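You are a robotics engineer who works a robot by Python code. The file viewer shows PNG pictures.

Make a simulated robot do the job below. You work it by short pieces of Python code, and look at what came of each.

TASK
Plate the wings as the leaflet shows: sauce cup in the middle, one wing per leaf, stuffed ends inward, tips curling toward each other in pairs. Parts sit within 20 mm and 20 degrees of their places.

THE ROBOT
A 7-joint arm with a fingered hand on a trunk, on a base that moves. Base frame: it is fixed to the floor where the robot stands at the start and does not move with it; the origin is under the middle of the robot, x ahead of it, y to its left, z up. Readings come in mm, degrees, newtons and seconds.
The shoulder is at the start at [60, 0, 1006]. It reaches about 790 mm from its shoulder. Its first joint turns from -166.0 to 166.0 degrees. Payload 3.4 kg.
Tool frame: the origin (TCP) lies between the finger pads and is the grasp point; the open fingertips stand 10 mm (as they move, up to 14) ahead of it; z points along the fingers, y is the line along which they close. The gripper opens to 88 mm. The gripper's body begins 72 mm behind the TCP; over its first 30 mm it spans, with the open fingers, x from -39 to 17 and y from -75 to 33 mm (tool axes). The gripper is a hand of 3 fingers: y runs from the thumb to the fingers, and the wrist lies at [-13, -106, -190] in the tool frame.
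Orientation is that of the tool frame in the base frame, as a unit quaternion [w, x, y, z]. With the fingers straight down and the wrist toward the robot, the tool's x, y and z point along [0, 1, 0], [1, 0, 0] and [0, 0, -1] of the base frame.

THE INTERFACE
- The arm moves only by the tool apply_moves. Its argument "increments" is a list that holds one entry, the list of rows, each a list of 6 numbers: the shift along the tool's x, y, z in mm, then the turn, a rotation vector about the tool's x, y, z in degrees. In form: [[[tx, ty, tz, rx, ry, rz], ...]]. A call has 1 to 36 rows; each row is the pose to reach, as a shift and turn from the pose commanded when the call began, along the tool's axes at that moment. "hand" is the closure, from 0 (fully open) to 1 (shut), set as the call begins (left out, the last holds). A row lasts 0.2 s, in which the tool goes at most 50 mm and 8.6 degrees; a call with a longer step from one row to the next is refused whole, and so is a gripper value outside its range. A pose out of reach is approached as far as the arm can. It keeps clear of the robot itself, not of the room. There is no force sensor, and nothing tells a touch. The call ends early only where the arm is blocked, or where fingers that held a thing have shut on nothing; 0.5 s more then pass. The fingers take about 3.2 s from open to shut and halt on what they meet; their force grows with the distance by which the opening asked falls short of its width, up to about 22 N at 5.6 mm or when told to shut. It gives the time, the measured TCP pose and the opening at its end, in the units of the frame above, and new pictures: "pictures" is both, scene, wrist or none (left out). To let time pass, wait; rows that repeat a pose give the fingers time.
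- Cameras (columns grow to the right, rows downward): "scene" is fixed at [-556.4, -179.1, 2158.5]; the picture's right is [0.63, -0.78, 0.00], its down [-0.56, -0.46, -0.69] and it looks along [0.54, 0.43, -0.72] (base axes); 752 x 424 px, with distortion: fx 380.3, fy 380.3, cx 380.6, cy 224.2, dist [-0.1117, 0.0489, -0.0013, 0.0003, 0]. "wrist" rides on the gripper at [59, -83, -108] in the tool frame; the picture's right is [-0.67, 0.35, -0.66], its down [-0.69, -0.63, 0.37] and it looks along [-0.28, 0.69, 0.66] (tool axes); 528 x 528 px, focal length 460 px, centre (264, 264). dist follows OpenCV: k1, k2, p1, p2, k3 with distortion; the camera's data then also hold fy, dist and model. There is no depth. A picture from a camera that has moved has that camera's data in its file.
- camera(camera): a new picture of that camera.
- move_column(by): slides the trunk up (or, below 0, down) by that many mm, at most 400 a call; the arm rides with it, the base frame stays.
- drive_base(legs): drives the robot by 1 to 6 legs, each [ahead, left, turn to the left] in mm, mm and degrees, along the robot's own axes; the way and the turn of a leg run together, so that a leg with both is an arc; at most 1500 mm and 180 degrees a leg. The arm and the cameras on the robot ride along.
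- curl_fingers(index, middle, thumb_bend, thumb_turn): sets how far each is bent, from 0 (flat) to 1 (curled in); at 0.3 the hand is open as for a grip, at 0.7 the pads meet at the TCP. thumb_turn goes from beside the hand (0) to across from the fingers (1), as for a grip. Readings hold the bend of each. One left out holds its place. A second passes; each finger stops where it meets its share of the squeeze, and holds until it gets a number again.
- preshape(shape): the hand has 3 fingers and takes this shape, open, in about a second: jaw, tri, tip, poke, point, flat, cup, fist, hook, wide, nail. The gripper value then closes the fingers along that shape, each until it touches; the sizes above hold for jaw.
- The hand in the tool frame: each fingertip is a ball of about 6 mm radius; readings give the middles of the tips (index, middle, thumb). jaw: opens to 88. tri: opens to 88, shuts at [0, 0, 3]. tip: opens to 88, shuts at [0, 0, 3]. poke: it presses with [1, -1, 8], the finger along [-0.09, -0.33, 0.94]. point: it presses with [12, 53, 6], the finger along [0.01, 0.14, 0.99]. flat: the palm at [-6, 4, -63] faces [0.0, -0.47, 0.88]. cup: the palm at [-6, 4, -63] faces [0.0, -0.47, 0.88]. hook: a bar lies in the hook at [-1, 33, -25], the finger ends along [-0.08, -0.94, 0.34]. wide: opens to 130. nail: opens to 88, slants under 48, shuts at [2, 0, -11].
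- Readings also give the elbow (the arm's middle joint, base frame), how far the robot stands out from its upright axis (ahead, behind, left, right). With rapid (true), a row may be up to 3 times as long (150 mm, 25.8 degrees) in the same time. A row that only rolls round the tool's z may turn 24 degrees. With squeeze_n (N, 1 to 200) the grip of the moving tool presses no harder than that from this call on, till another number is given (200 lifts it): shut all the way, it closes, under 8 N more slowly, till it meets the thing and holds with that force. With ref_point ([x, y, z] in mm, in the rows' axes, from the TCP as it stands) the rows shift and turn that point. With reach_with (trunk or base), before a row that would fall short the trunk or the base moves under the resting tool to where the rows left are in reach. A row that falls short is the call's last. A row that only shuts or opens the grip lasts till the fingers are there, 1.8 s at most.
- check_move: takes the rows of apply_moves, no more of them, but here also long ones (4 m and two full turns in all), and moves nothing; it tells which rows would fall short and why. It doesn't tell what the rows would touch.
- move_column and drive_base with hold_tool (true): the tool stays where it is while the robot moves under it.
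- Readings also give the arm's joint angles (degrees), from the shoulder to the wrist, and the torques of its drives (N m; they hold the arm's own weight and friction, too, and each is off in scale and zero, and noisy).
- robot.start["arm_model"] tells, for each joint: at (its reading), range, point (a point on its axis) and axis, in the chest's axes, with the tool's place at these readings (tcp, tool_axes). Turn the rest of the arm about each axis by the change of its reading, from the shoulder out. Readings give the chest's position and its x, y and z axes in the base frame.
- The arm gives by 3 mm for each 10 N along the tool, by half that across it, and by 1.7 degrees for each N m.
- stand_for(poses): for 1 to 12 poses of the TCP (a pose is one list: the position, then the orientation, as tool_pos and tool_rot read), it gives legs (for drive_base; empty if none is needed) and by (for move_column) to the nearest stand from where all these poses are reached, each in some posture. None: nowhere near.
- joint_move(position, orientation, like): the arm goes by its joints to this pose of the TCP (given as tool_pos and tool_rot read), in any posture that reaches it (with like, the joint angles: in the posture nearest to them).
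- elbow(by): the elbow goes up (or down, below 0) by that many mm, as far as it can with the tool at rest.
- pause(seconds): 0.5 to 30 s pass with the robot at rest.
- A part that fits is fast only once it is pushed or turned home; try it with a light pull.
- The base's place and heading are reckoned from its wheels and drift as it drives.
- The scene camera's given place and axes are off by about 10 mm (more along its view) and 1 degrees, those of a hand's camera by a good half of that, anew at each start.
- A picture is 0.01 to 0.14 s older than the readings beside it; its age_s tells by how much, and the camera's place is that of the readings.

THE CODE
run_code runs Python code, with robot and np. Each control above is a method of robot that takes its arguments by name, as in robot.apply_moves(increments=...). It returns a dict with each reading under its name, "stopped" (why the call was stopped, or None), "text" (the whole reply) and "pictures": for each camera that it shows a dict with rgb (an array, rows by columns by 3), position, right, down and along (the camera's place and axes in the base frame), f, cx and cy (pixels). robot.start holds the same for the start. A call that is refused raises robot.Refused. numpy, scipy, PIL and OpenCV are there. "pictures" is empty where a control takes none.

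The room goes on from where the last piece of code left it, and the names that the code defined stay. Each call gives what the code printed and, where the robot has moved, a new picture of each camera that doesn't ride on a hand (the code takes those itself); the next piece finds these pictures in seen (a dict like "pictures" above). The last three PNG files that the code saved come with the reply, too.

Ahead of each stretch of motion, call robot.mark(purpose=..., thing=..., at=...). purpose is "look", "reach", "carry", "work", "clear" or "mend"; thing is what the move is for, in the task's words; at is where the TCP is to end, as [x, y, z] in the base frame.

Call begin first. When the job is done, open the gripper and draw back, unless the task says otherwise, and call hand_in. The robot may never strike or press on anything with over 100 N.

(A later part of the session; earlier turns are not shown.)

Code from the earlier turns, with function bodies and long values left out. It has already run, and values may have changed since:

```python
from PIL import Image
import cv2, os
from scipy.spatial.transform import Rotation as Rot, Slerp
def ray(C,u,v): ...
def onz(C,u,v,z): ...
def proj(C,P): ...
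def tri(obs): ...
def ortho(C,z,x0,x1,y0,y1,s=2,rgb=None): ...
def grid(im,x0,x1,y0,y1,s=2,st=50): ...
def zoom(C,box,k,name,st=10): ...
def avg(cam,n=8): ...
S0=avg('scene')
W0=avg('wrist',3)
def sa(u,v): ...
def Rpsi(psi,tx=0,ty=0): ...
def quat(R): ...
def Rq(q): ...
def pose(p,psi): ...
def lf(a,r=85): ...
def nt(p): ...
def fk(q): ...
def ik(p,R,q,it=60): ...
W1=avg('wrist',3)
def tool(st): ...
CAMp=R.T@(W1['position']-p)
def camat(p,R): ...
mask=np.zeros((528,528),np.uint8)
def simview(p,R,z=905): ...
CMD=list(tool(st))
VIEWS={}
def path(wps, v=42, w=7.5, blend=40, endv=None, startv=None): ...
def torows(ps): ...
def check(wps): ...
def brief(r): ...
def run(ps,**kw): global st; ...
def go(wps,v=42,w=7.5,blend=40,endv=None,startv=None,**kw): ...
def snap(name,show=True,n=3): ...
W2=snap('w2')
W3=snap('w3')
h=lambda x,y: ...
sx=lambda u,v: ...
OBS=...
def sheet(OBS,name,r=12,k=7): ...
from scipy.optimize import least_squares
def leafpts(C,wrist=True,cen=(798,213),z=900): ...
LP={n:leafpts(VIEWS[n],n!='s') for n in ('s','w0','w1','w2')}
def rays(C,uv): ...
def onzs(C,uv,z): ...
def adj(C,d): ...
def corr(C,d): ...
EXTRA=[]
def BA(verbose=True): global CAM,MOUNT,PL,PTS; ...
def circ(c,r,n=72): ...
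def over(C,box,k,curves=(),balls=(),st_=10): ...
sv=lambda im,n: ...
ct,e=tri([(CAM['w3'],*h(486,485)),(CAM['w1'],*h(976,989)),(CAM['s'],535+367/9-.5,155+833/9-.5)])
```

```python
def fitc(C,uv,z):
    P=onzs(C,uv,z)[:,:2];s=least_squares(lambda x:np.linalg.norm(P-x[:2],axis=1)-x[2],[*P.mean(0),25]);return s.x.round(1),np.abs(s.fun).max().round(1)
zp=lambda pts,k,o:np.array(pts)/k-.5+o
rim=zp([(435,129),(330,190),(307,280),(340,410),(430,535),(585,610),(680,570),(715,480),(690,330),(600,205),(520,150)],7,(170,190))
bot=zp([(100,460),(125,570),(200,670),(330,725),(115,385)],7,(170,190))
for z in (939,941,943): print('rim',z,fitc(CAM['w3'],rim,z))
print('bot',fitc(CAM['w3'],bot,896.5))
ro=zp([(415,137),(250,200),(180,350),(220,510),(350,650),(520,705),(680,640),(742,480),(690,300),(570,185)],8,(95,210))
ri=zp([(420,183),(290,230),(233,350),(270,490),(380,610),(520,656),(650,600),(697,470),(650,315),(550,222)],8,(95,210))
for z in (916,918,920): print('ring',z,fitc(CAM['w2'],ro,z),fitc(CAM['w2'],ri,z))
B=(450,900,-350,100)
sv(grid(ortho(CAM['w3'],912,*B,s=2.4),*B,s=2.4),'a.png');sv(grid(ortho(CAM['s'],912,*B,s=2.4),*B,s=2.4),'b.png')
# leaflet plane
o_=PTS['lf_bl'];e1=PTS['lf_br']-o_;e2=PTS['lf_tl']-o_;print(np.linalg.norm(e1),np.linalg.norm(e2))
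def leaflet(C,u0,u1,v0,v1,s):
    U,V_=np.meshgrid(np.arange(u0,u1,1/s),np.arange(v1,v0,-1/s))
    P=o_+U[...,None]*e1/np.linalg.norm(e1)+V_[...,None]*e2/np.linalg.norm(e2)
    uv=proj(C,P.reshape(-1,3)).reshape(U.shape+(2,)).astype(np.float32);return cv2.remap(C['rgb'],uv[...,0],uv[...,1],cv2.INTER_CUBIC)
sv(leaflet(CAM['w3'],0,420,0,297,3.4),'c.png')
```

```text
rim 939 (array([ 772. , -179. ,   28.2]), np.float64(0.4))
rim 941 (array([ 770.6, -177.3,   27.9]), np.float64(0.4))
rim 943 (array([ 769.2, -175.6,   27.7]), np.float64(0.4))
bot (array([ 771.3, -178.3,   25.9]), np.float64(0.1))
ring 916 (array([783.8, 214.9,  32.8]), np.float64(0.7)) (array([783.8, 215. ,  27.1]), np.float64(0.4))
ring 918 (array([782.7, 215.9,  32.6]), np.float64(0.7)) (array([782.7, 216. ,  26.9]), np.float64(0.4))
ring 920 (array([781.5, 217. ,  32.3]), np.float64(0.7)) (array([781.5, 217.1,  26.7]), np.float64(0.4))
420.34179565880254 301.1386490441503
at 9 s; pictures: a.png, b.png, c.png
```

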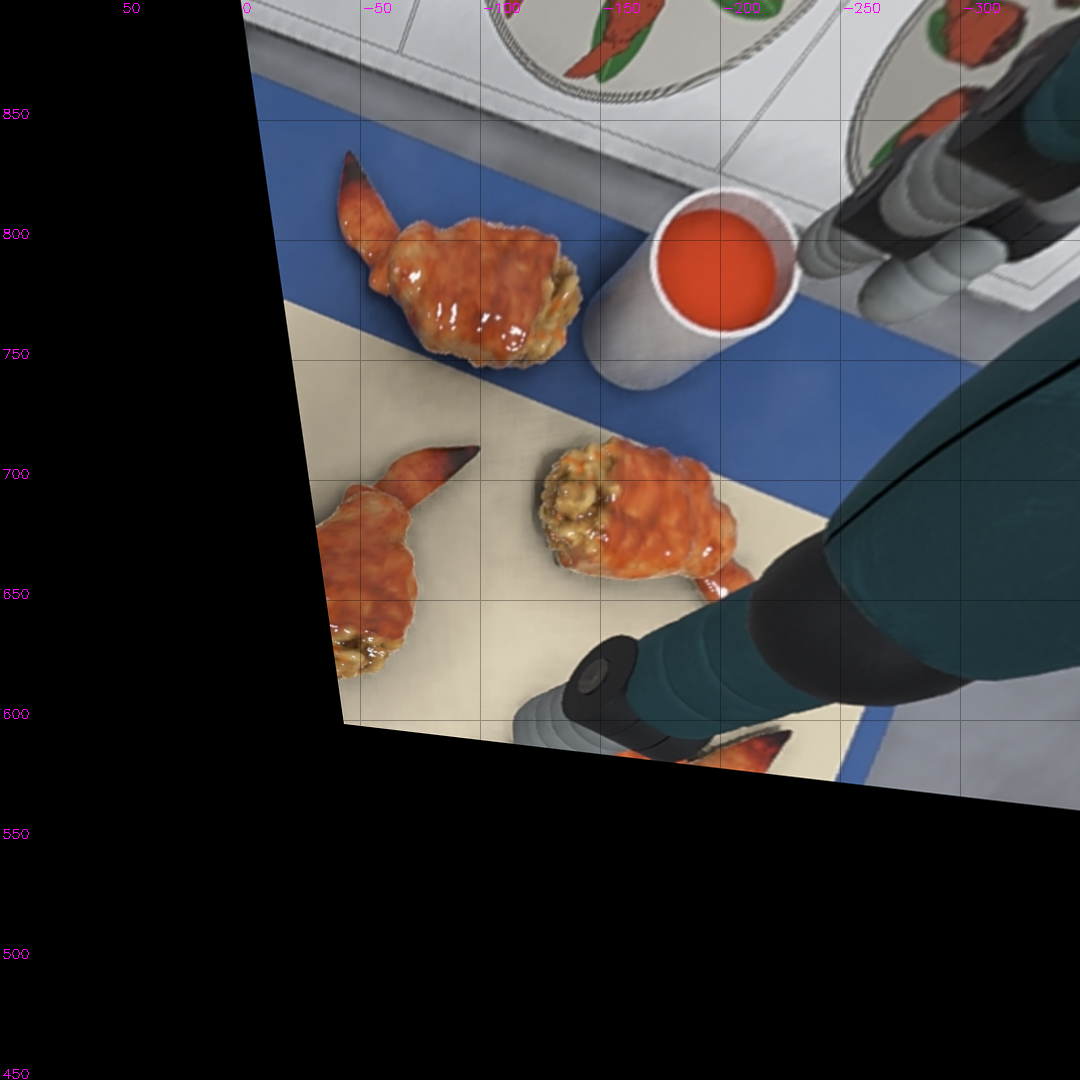

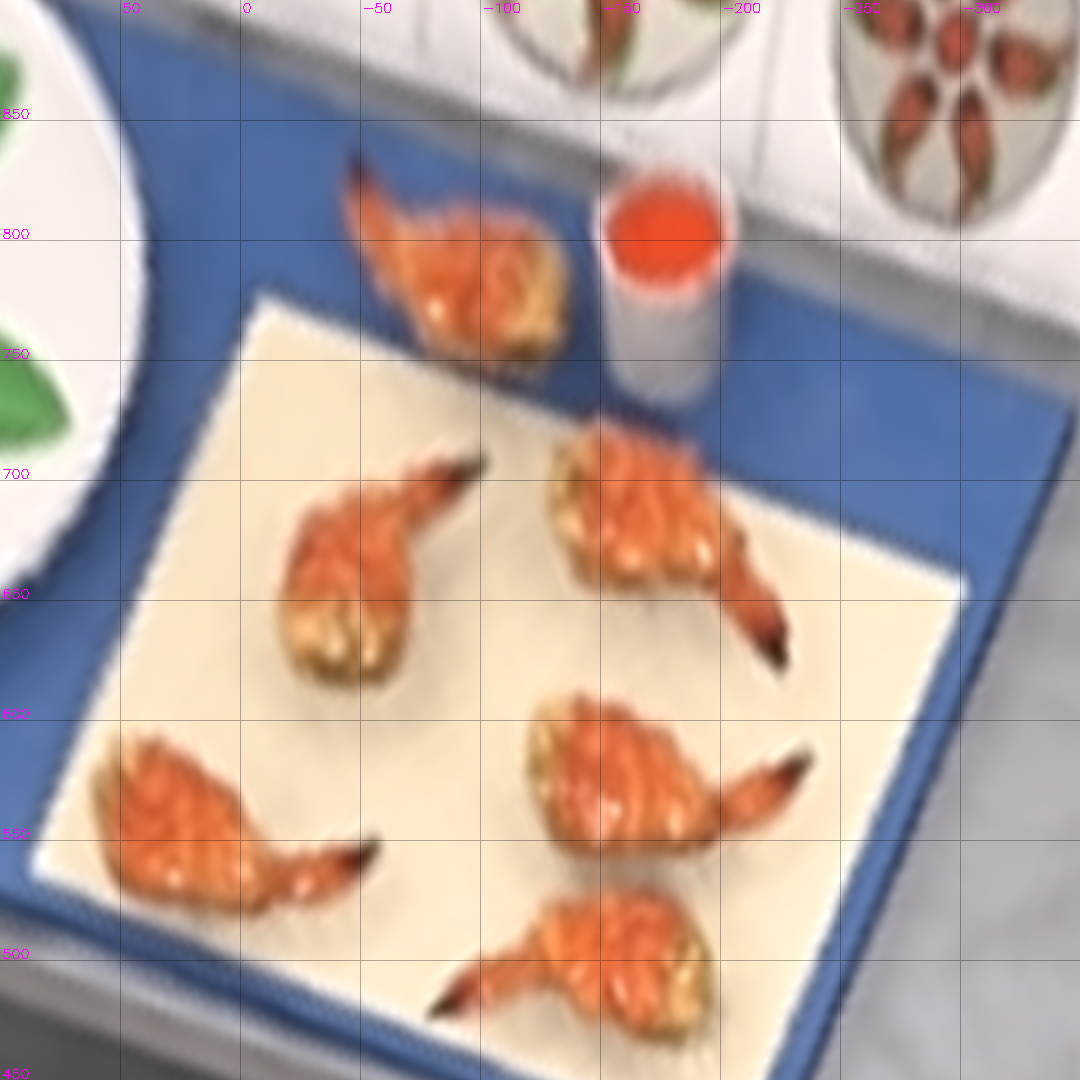

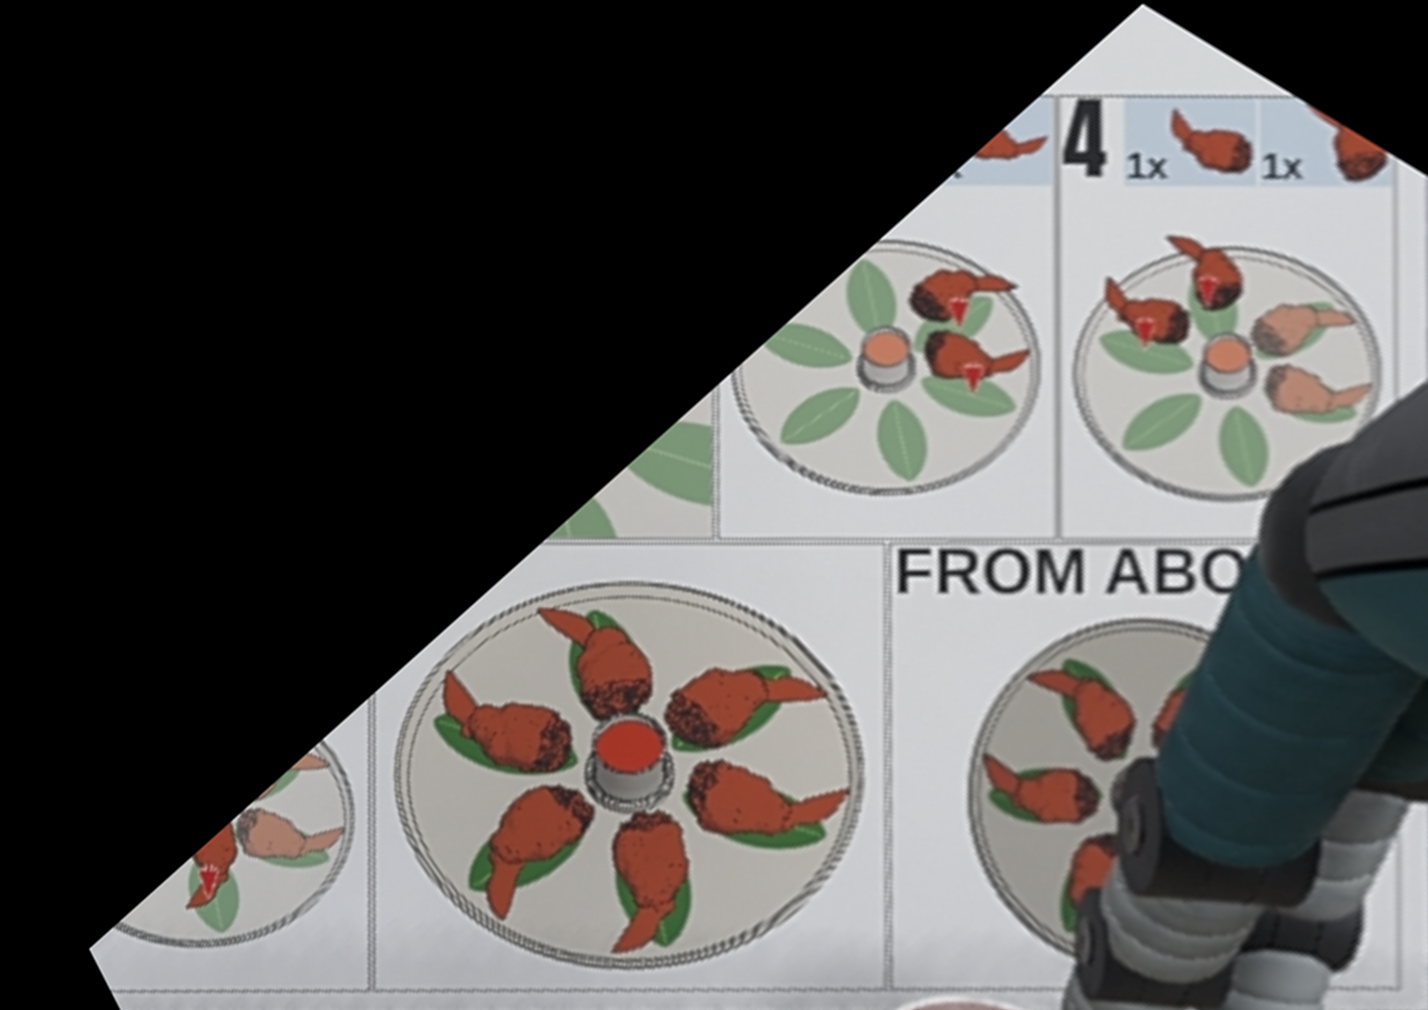

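```python
Rc=Rpsi(-30);cup=np.array([771,-177.8,0])+Rc[:,0]*1
robot.mark(purpose='reach',thing='sauce cup',at=[771,-177,928])
go([([cup[0]-8,cup[1]+6,1000],Rc),([cup[0],cup[1],965],Rc)],hand=0.11,startv=16)
W4=snap('w4',False);C4=corr(W4,MOUNT)
sv(over(C4,(0,0,528,528),2,[circ([771,-177.8,940.5],28),circ([771,-177.8,896.5],26)],st_=50),'a.png')
sv(leaflet(C4,200,420,0,150,6),'c.png')
```

```text
stopped None t 10.8 pos [772.4, -178.8, 964.0] err [ 0.9 -1.9 -1. ] [ 0.2 -0.3  0. ] width 78.6 
 q [-122.4, -56.9, -117.0, 56.5, -48.6, 52.0, 1.0] elbow [416.9, 34.7, 1137.1] trunk [-479.0, 111.0] 
 tips [[5.3, 44.7, 2.5], [-9.2, 44.3, 3.4], [0.0, -46.6, 3.0]] tq [-0.08, 13.92, 4.25, -2.59, -0.02, -0.36, 0.05]
at 11 s; pictures: scene, a.png, c.png
```

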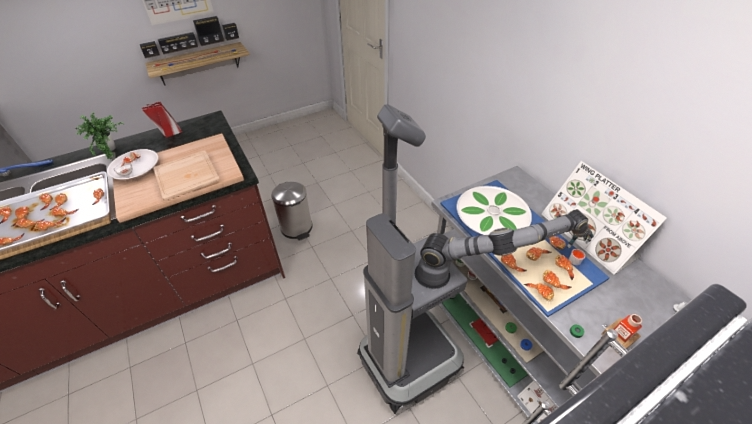

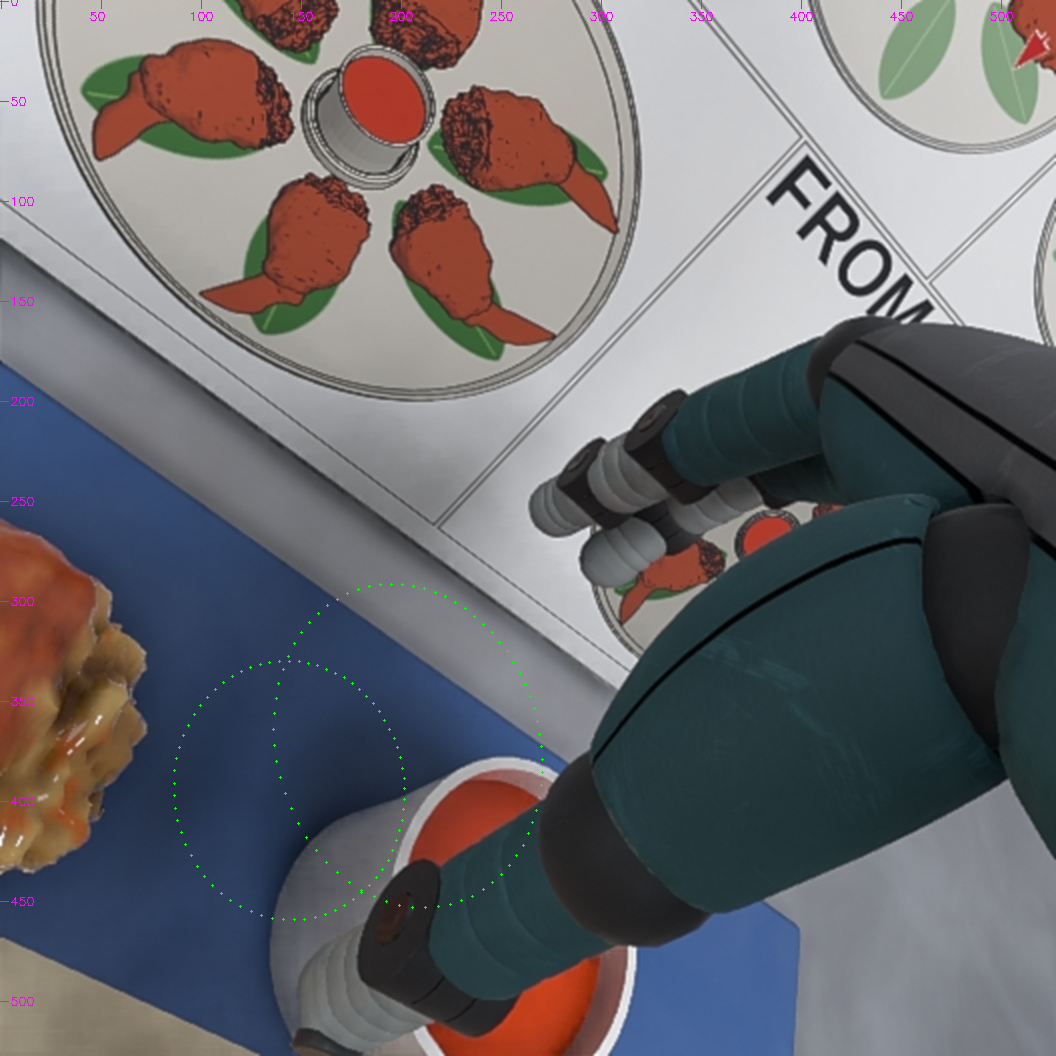

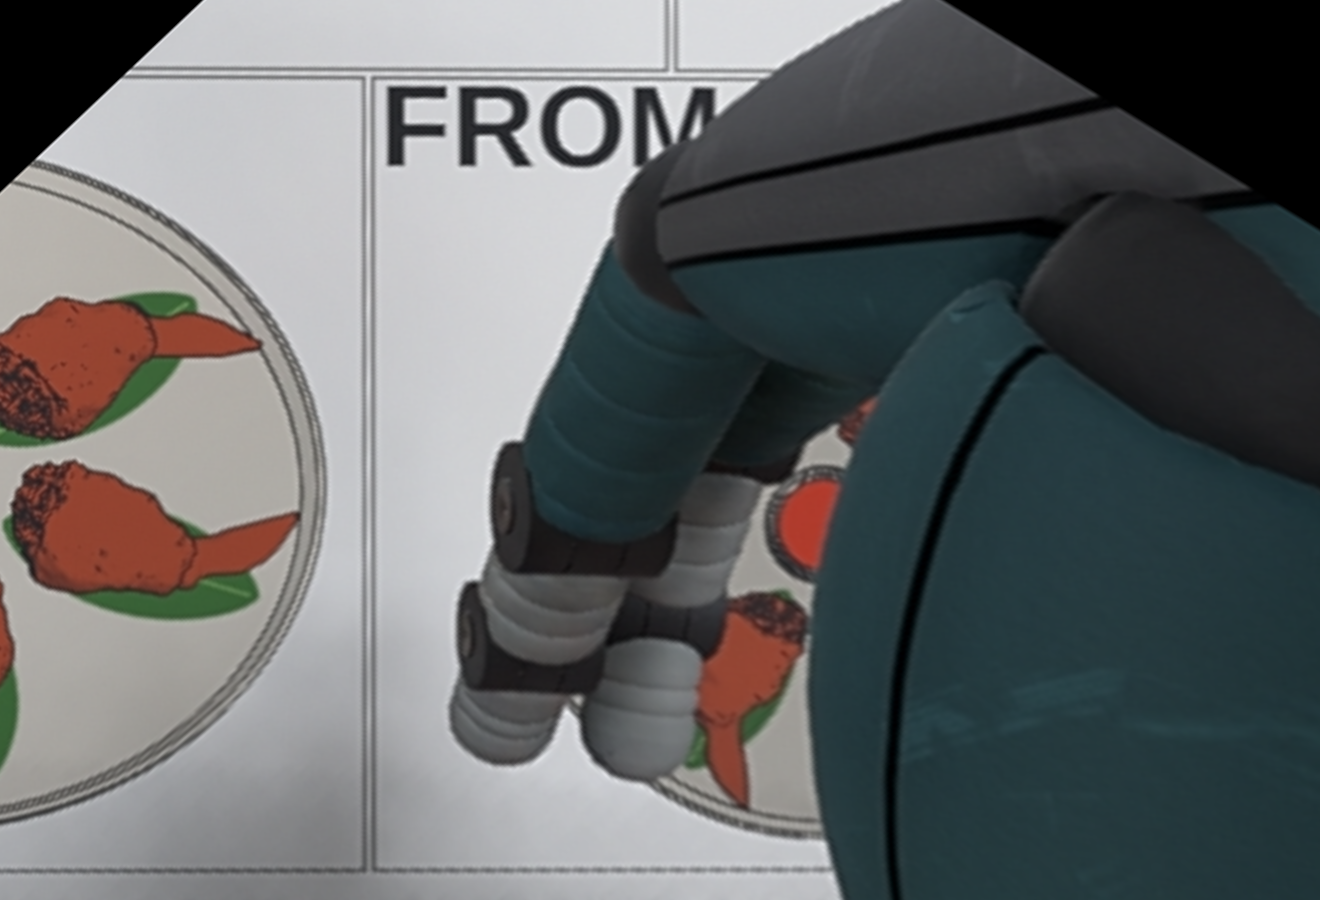

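```python
def scene(n=6):
    C=dict(CAM['s']);C['rgb']=avg('scene',n)['rgb'];return C
S1=scene()
B=(400,1000,-380,450)
sv(np.vstack([grid(ortho(CAM['s'],905,*B,s=1.3),*B,s=1.3),grid(ortho(S1,905,*B,s=1.3),*B,s=1.3)]),'a.png')
sv(over(C4,(120,360,340,528),6),'b.png')
```

```text
at 11 s; pictures: a.png, b.png
```

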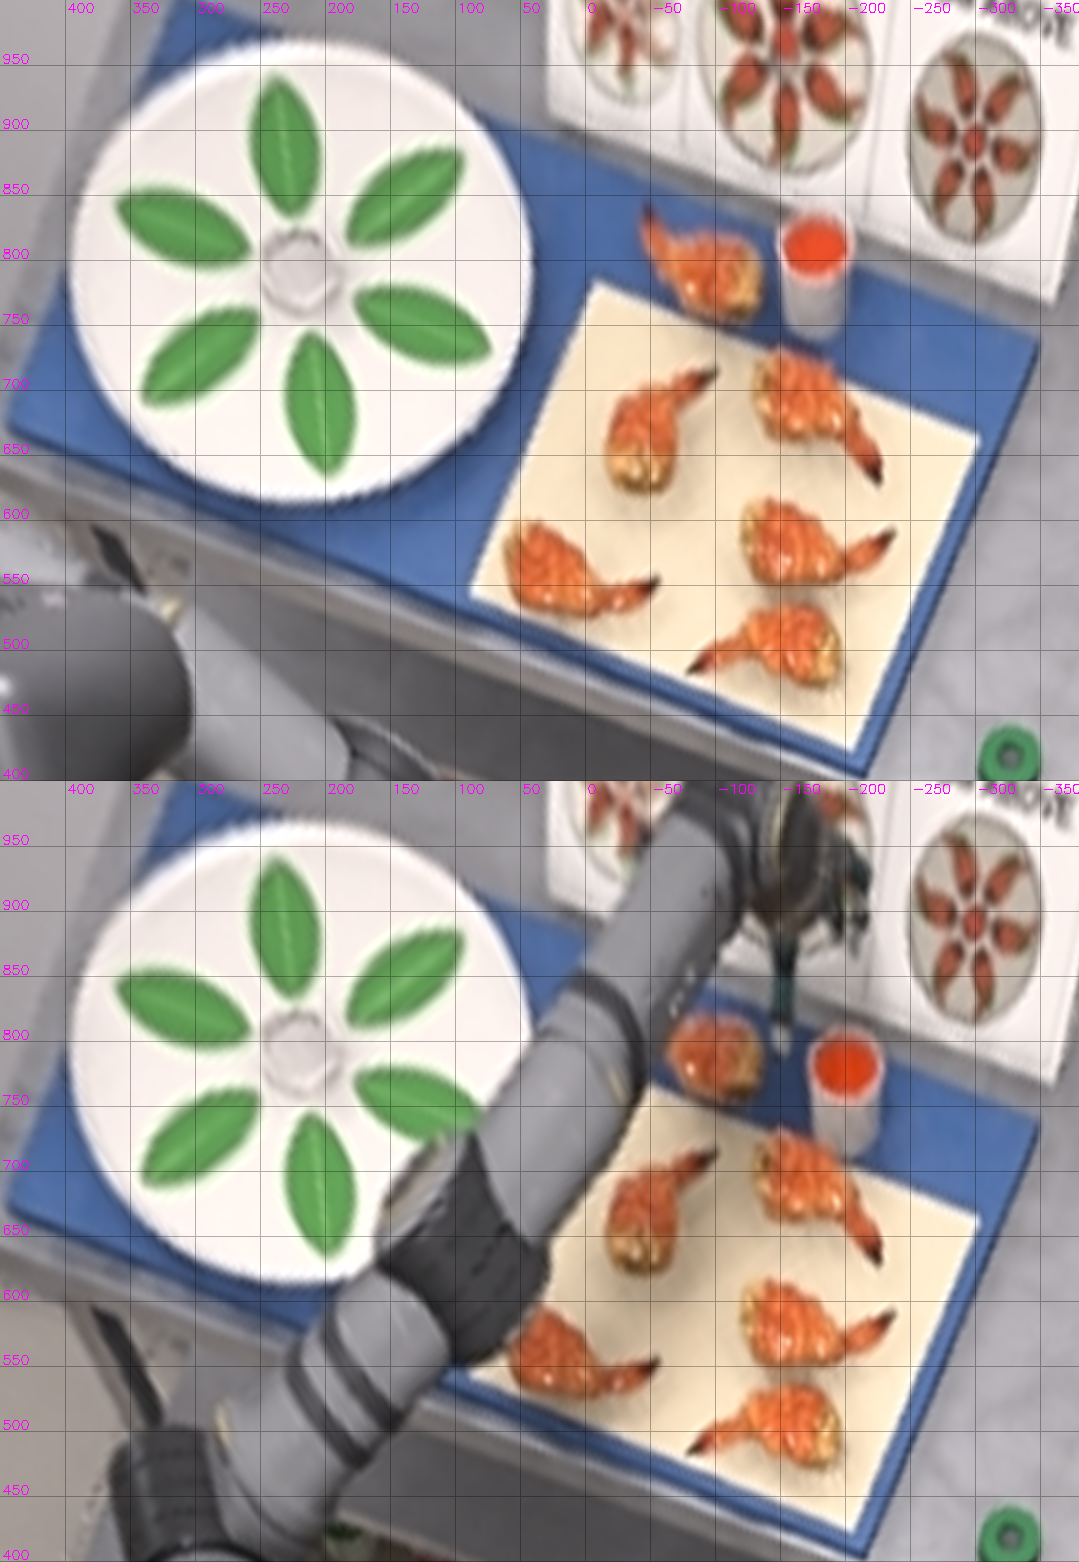

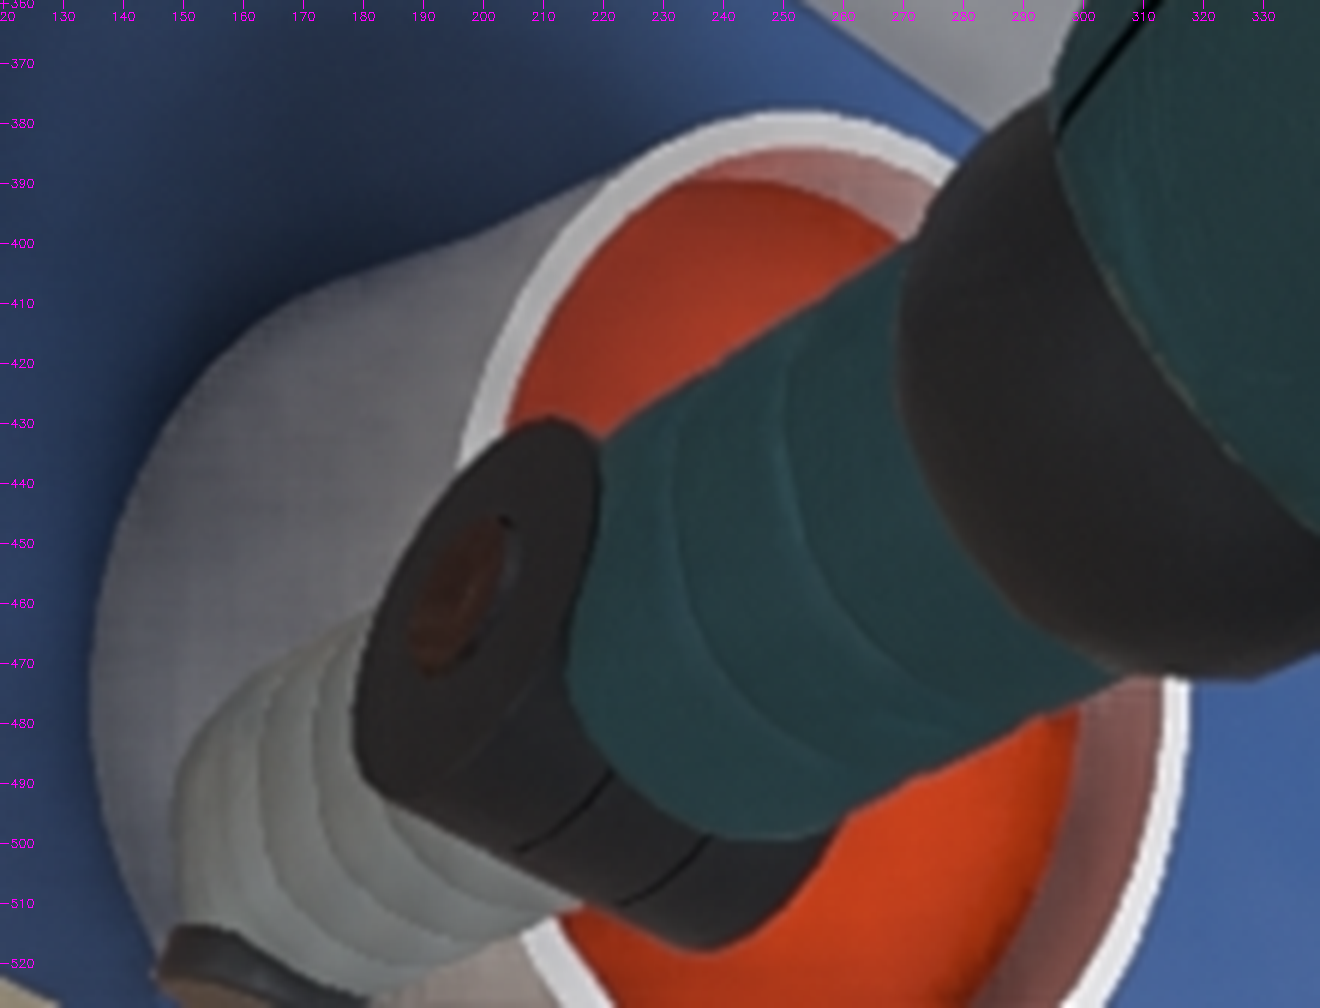

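```python
rim=zp([(458,455),(490,335),(560,225),(660,145),(790,108),(890,125),(950,158),(1191,700),(1180,820),(1140,940),(1100,1003),(522,935),(560,1000)],6,(120,360))
bot=zp([(88,690),(105,550),(160,420),(250,325),(105,840),(140,930)],6,(120,360))
for z in (938.5,940.5,942.5): print('rim',z,fitc(C4,rim,z))
print('bot',fitc(C4,bot,896.5))
B=(620,900,-330,-50)
sv(np.hstack([grid(ortho(CAM['w3'],914,*B,s=2.6),*B,s=2.6),grid(ortho(S1,914,*B,s=2.6),*B,s=2.6)]),'a.png')
print(check([([745,-201,928],Rpsi(-55))]))
```

```text
rim 938.5 (array([ 742.1, -201.8,   28.7]), np.float64(0.3))
rim 940.5 (array([ 741.9, -200. ,   28.2]), np.float64(0.3))
rim 942.5 (array([ 741.7, -198.3,   27.8]), np.float64(0.3))
bot (array([ 742. , -200.5,   26.5]), np.float64(0.2))
every row is in reach
fingertips at the last pose, as now bent (base frame): [[776.0, -236.0, 924.0], [764.0, -244.0, 924.0], [719.0, -164.0, 924.0]]
at 11 s; pictures: scene, a.png
```

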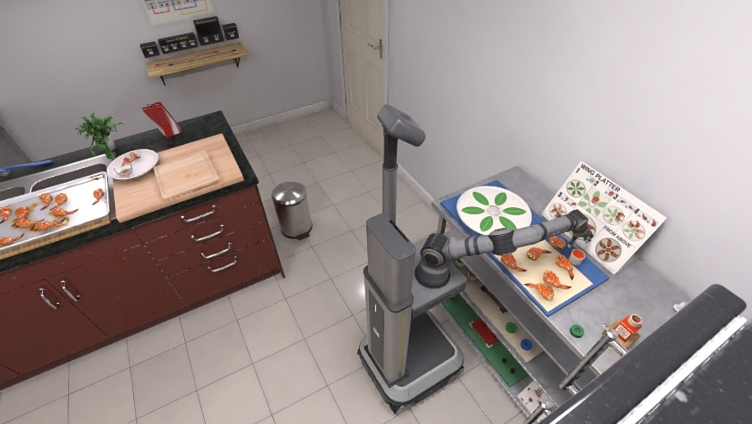

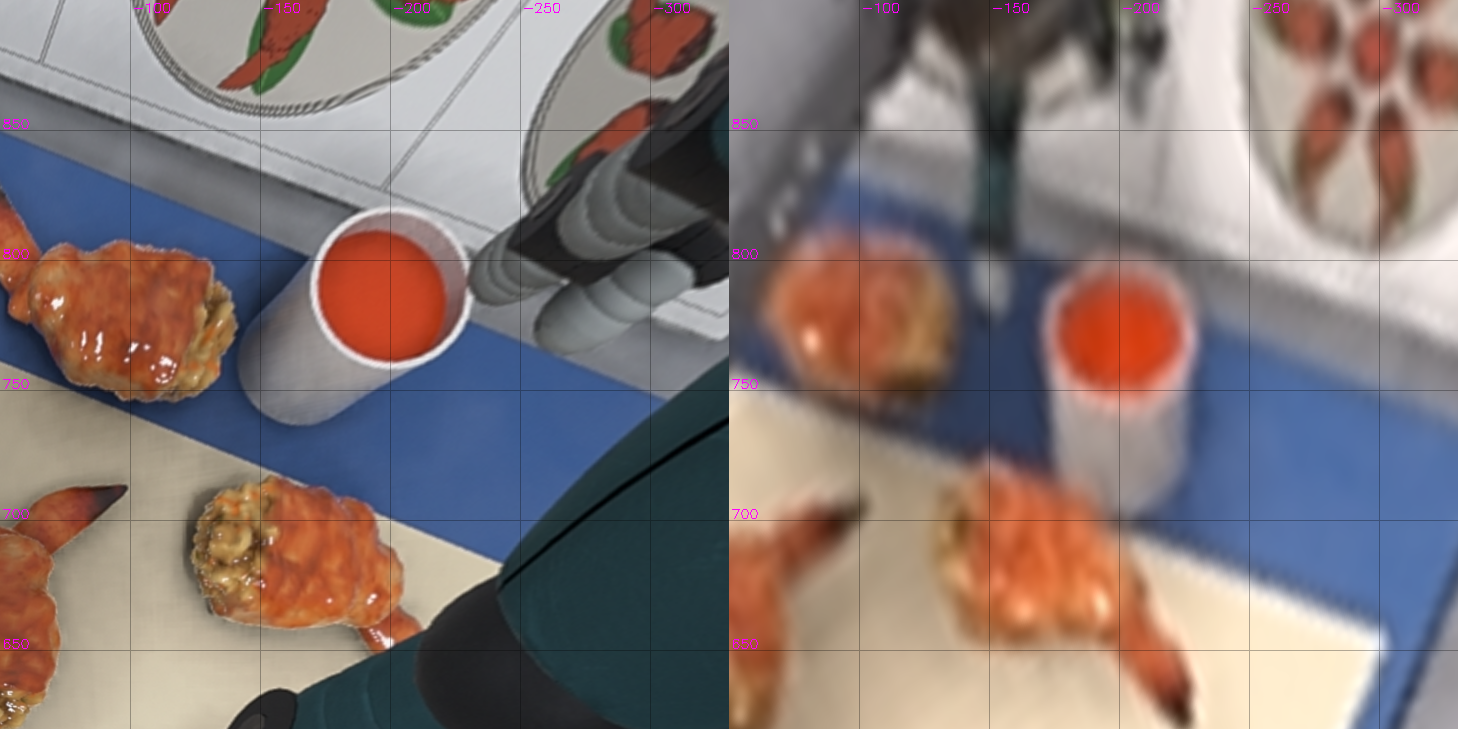

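```python
Rc=Rpsi(-78);cup=np.array([742,-200.3,0])+Rc[:,0]*1
robot.mark(purpose='reach',thing='sauce cup',at=[742,-200,929])
go([([cup[0]-.5,cup[1]+1,957],Rc)])
W5=snap('w5',False);C5=corr(W5,MOUNT)
sv(over(C5,(0,0,528,528),2,[circ([742,-200.3,940.5],28),circ([742,-200.3,896.5],26)],st_=50),'a.png')
sv(over(C5,(70,260,300,480),5,[circ([742,-200.3,940.5],28),circ([742,-200.3,896.5],26)]),'b.png')
```

```text
stopped None t 13.1 pos [743.4, -199.4, 954.8] err [ 0.9 -0.3 -2.2] [ 0.3 -0.3 -0.1] width 78.6 
 q [-129.4, -53.1, -125.1, 59.2, -73.0, 64.2, 61.8] elbow [436.2, 53.8, 1145.2] trunk [-479.0, 111.0] 
 tips [[5.3, 44.7, 2.5], [-9.2, 44.3, 3.4], [0.0, -46.6, 3.0]] tq [0.26, 13.6, 3.63, -3.05, -0.4, -0.25, 0.04]
at 13 s; pictures: scene, a.png, b.png
```

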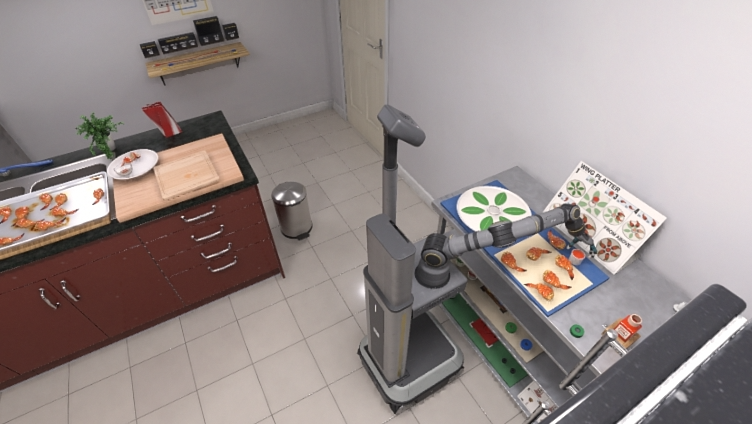

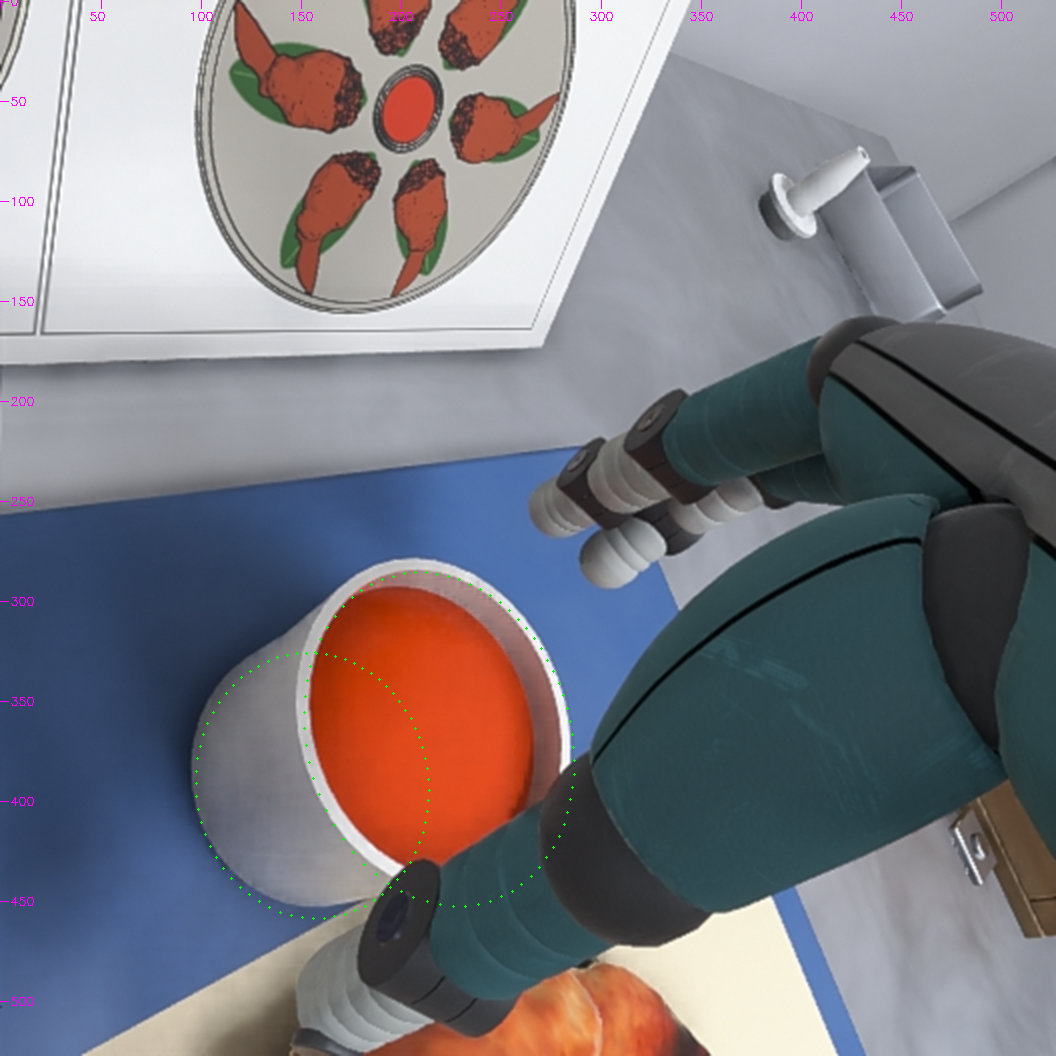

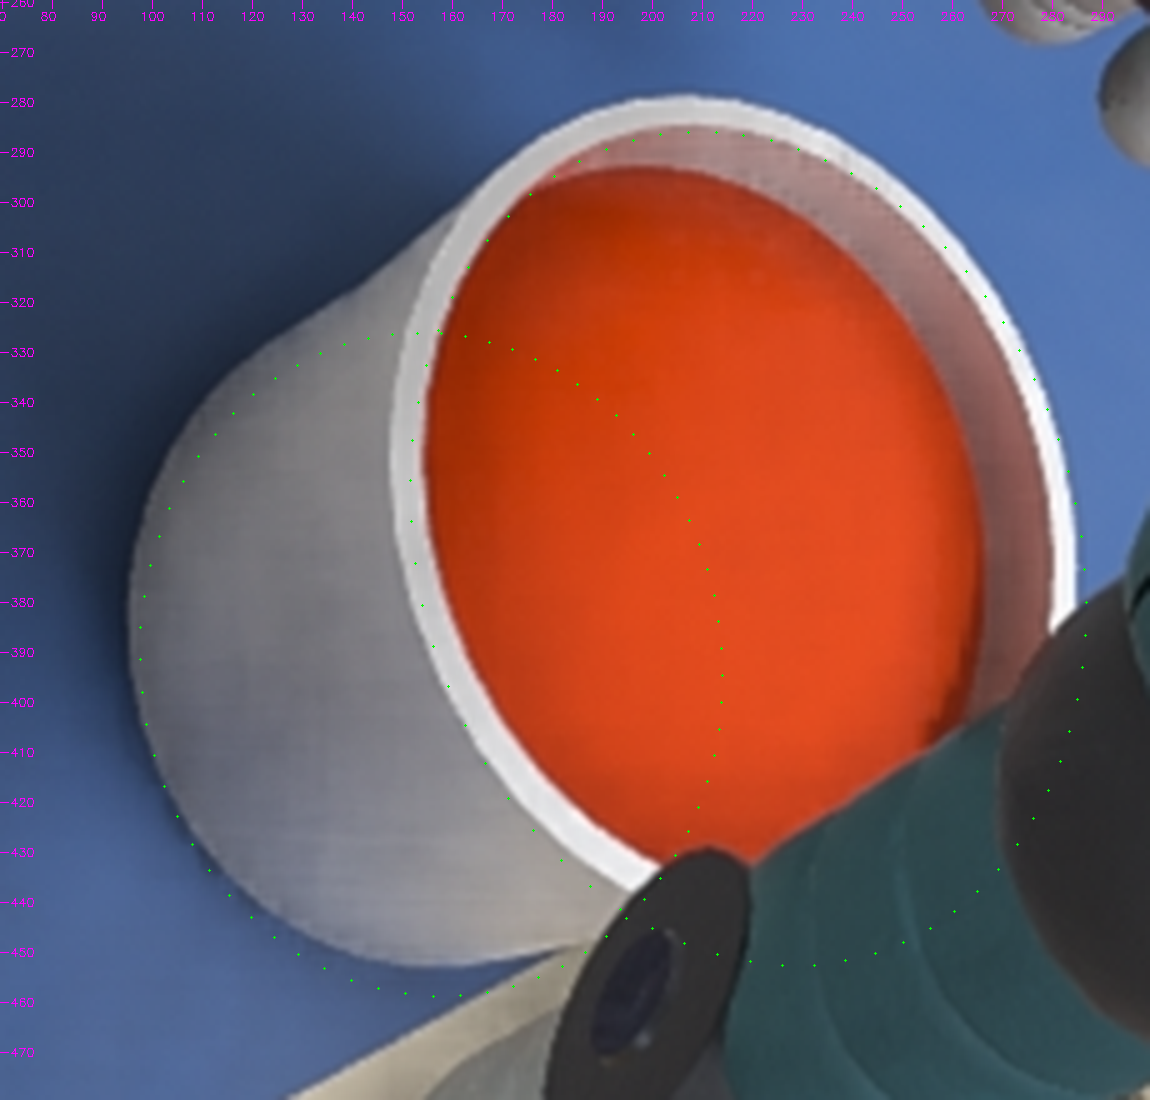

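```python
rim5=zp([(390,460),(405,320),(465,205),(570,122),(690,95),(820,128),(950,230),(1040,380),(1077,560),(410,610),(480,760),(570,855),(625,890)],5,(70,260))
bot5=zp([(128,610),(150,480),(215,385),(150,750),(230,880),(330,945),(440,967)],5,(70,260))
print(fitc(C5,rim5,940.5),fitc(C5,bot5,896.5))
def cen(C,uv,z): return tuple(proj(C,[*fitc(C,uv,z)[0][:2],z])[0])
OBS['rim']={'w4':cen(C4,rim,940.5),'w5':cen(C5,rim5,940.5)};OBS['bot']={'w4':cen(C4,bot,896.5),'w5':cen(C5,bot5,896.5)}
OBS['lf_br']['w5']=h(542,347);OBS['lf_j']={'w3':h(478,404),'w4':h(437,526),'w5':h(38,334)};OBS['lf_j2']={'w3':h(671,183),'w4':h(804,140)};OBS['lf_j3']={'w3':h(747,250),'w4':h(928,279)}
OBS['lf_cup']={'w3':h(448,171),'w4':h(384,99)};OBS['lf_cup2']={'w5':h(409,109),'w1':h(1032,917)};OBS['mat_fr']={'w4':h(800,927),'s':sx(896,689)}
BA()
sheet({k:OBS[k] for k in ('lf_br','lf_j','lf_j2','lf_j3','mat_fr')},'a.png')
o_=PTS['lf_bl'];e1=PTS['lf_br']-o_;e2=PTS['lf_tl']-o_
sv(leaflet(CAM['w5'],265,405,0,140,8),'c.png')
for n in ('w2','w3','w4','w5'):
    C=CAM[n];p,R=C['cmd'];print(n,(R.T@(C['position']-p)).round(1),(R.T@(VIEWS[n]['position']-p)).round(1),(C['tool'][1].T@(VIEWS[n]['position']-C['tool'][0])).round(1))
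```

```text
(array([ 744.3, -201.1,   28.5]), np.float64(0.2)) (array([ 744.4, -201.5,   26.4]), np.float64(0.2))
mount [2.24 0.56 0.45 0.17 0.05 0.19] sd [3.48 2.34 3.11 0.16 0.14 0.16] 
plate [783.5 214.3 909.4   7.9  98.3  53.1  26. ] [2.2 2.5 4.7 0.2 0.4 0.3 0.2] rms 0.55
s [ 7.77  1.68 11.12  0.3  -0.22 -0.16]
w0 [-1.68 -2.41 -0.72  0.41 -0.26 -0.42]
w1 [0.4  0.17 0.18 0.05 0.09 0.05]
w2 [-0.61  0.12  0.05 -0.02 -0.05 -0.02]
w3 [ 0.   -0.04 -0.26 -0.02 -0.    0.03]
w4 [ 0.34 -0.4  -0.1   0.05  0.01 -0.06]
w5 [-0.18  0.3   0.37 -0.04 -0.01  0.03]
mat_fl [1016.4  313.2  897. ] {'s': 0.2, 'w0': 1.2, 'w1': 0.3, 'w2': 0.3}
pap_fl [791.9  -8.3 897.5] {'s': 0.5, 'w1': 0.2, 'w2': 0.2}
pap_fr [ 672.3 -305.4  897.5] {'s': 0.2, 'w0': 0.3, 'w2': 0.3}
lf_bl [936.5  27.7 885.6] {'s': 0.8, 'w2': 0.4}
lf_tl [1075.   -23.7 1147.7] {'s': 0.6, 'w2': 0.2}
lf_br [ 786.  -364.3  888.2] {'s': 0.1, 'w0': 0.3, 'w1': 0.3, 'w3': 0.4, 'w5': 0.2}
tipA [846.4 -49.7 902.4] {'s': 0.2, 'w2': 0.2, 'w3': 0.1}
tipC [ 629.2 -227.8  903.8] {'s': 0.3, 'w0': 0.1, 'w2': 0.2}
tipE [ 595.8 -239.7  903.1] {'s': 0.4, 'w0': 0.6, 'w2': 0.2, 'w3': 0.1}
tipB [ 715.6 -104.   906.9] {'s': 0.1, 'w3': 0.0}
tab_fl [1218.1  288.8  883.8] {'s': 0.1, 'w0': 1.3, 'w1': 0.9}
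rim [ 743.3 -202.8  940.5] {'w4': 0.1, 'w5': 0.1}
bot [ 743.4 -203.2  896.4] {'w4': 0.2, 'w5': 0.2}
lf_j [ 844.7 -215.7  894.9] {'w3': 0.4, 'w4': 0.3, 'w5': 0.3}
lf_j2 [ 899.7 -233.9 1009.5] {'w3': 0.5, 'w4': 0.3}
lf_j3 [ 888.8 -285.1 1009. ] {'w3': 1.0, 'w4': 0.4}
lf_cup [ 902.  -156.1  957.6] {'w3': 0.3, 'w4': 0.2}
lf_cup2 [ 845.4 -296.3  943.4] {'w5': 0.0, 'w1': 0.0}
mat_fr [ 748.5 -352.2  895.8] {'w4': 0.1, 's': 0.2}
w2 [  54.8  -81.6 -109.4] [  56.5  -82.1 -108.9] [  58.1  -83.6 -107.2]
w3 [  55.1  -81.3 -107.6] [  57.   -81.9 -106.5] [  57.1  -82.6 -108.1]
w4 [  55.   -80.9 -108. ] [  57.   -82.  -106.6] [  58.7  -83.4 -107.5]
w5 [  56.2  -80.  -107.2] [  58.4  -80.7 -106.7] [  58.1  -81.6 -108.3]
at 13 s; pictures: a.png, c.png
```

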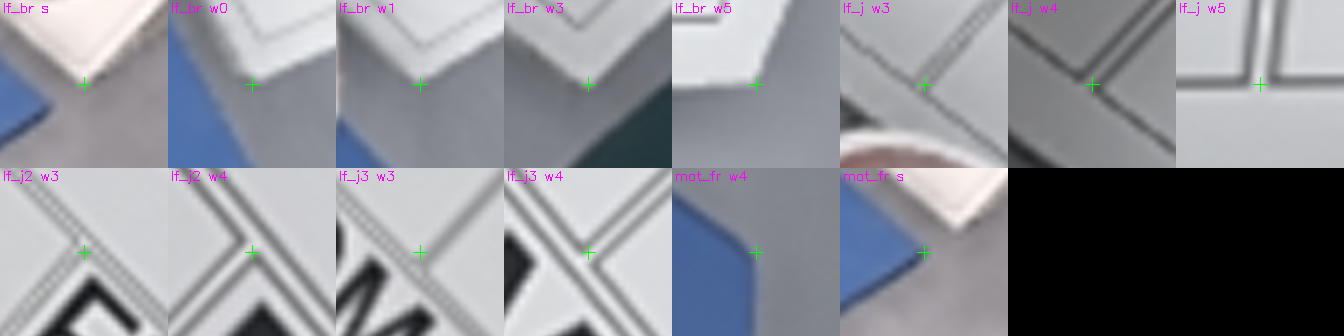

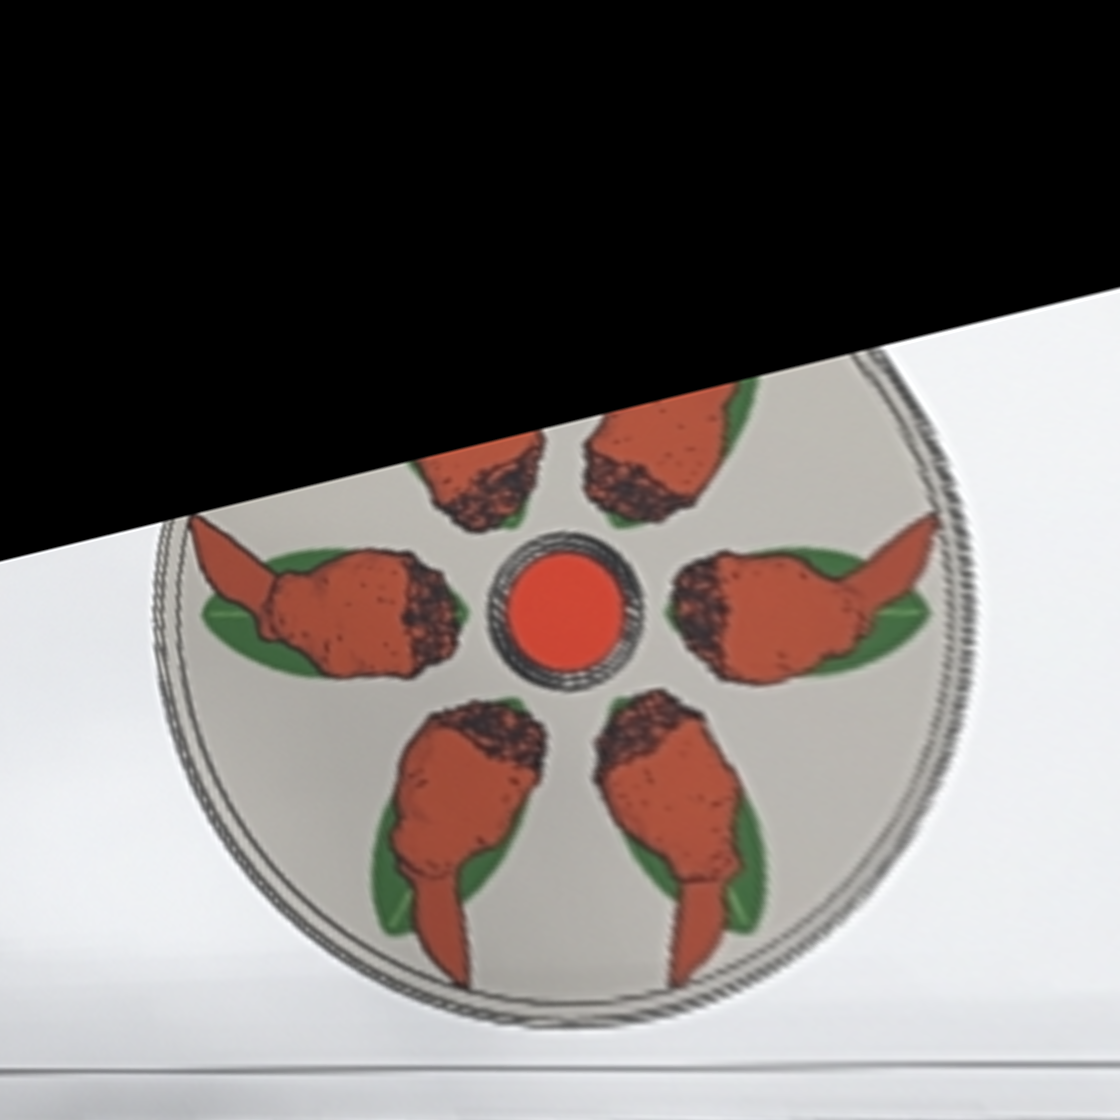

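```python
Mx=lambda C:np.stack([C['right'],C['down'],C['along']],1)
CAMR=Rot.from_matrix([CAM[n]['tool'][1].T@Mx(CAM[n]) for n in ('w2','w3','w4','w5')]).mean().as_matrix()
pr=np.mean([CAM[n]['tool'][1].T@(CAM[n]['position']-CAM[n]['tool'][0]) for n in ('w2','w3','w4','w5')],0)
def camat(p,R,rgb=None,cp=None):
    M=R@CAMR;return dict(position=np.array(p)+R@(CAMp if cp is None else cp),right=M[:,0],down=M[:,1],along=M[:,2],f=460.5,cx=263.5,cy=263.5,rgb=rgb)
s=least_squares(lambda x:np.r_[(x-pr)/3,(proj(camat([0,0,0],np.eye(3),cp=x),np.array(W3['tips']))-[(284.5,245),(308.3,269.5),(168,507)]).ravel()/[2,2,2,2,6,6]],pr)
CAMp=s.x;print(pr,CAMp,s.fun.round(1))
Cc=camat(*W5['cmd']);cc=fitc(Cc,rim5,941)[0];print(cc,fitc(Cc,bot5,897),'in tool',Rc.T@(np.r_[cc[:2],941]-CMD[0]))
tg=np.r_[cc[:2],930]+Rc[:,0]*1+Rc[:,1]*.5
if np.linalg.norm(tg[:2]-CMD[0][:2])<6:
    robot.mark(purpose='reach',thing='sauce cup',at=list(map(float,tg)))
    go([(tg,Rc)],v=16,endv=6)
    run([(tg,Rc)],hand=1,squeeze_n=10)
    W6=snap('w6',False);C6=camat(*W6['cmd'],W6['rgb'])
    sv(over(C6,(0,0,528,528),2,[circ([*cc[:2],941],28.3),circ([*cc[:2],897],26.3)],st_=50),'a.png')
```

```text
[  56.08755078  -82.08145387 -108.6435804 ] [  56.54112247  -82.54072627 -107.70269839] [ 0.2 -0.2  0.3 -0.1  0.  -0.1 -0.1  0.3  0.2]
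[ 742.3 -201.    28.6] (array([ 742.3, -201.4,   26.4]), np.float64(0.2)) in tool [-0.57093179  1.82918027 16.        ]
stopped None t 14.0 pos [744.4, -202.1, 929.7] err [ 1.  -0.8 -0.3] [ 0.  -0.2 -0.1] width 78.6 
 q [-129.2, -54.7, -126.3, 61.5, -74.8, 61.5, 64.4] elbow [436.4, 50.4, 1139.6] trunk [-479.0, 111.0] 
 tips [[5.3, 44.7, 2.5], [-9.2, 44.3, 3.4], [0.0, -46.6, 3.0]] tq [0.18, 13.81, 3.6, -2.45, -0.47, -0.25, 0.09]
stopped None t 16.6 pos [744.4, -202.2, 929.5] err [ 1.  -0.9 -0.5] [-0.1 -0.2 -0.1] width 46.4 
 q [-129.2, -54.7, -126.3, 61.5, -74.8, 61.4, 64.4] elbow [436.4, 50.4, 1139.6] trunk [-479.0, 111.0] 
 tips [[5.1, 29.3, 2.8], [-10.1, 28.6, 3.6], [-0.6, -31.0, 1.8]] tq [-0.23, 14.61, 4.0, -3.07, -0.47, -0.24, 0.08]
at 17 s; pictures: scene, a.png
```

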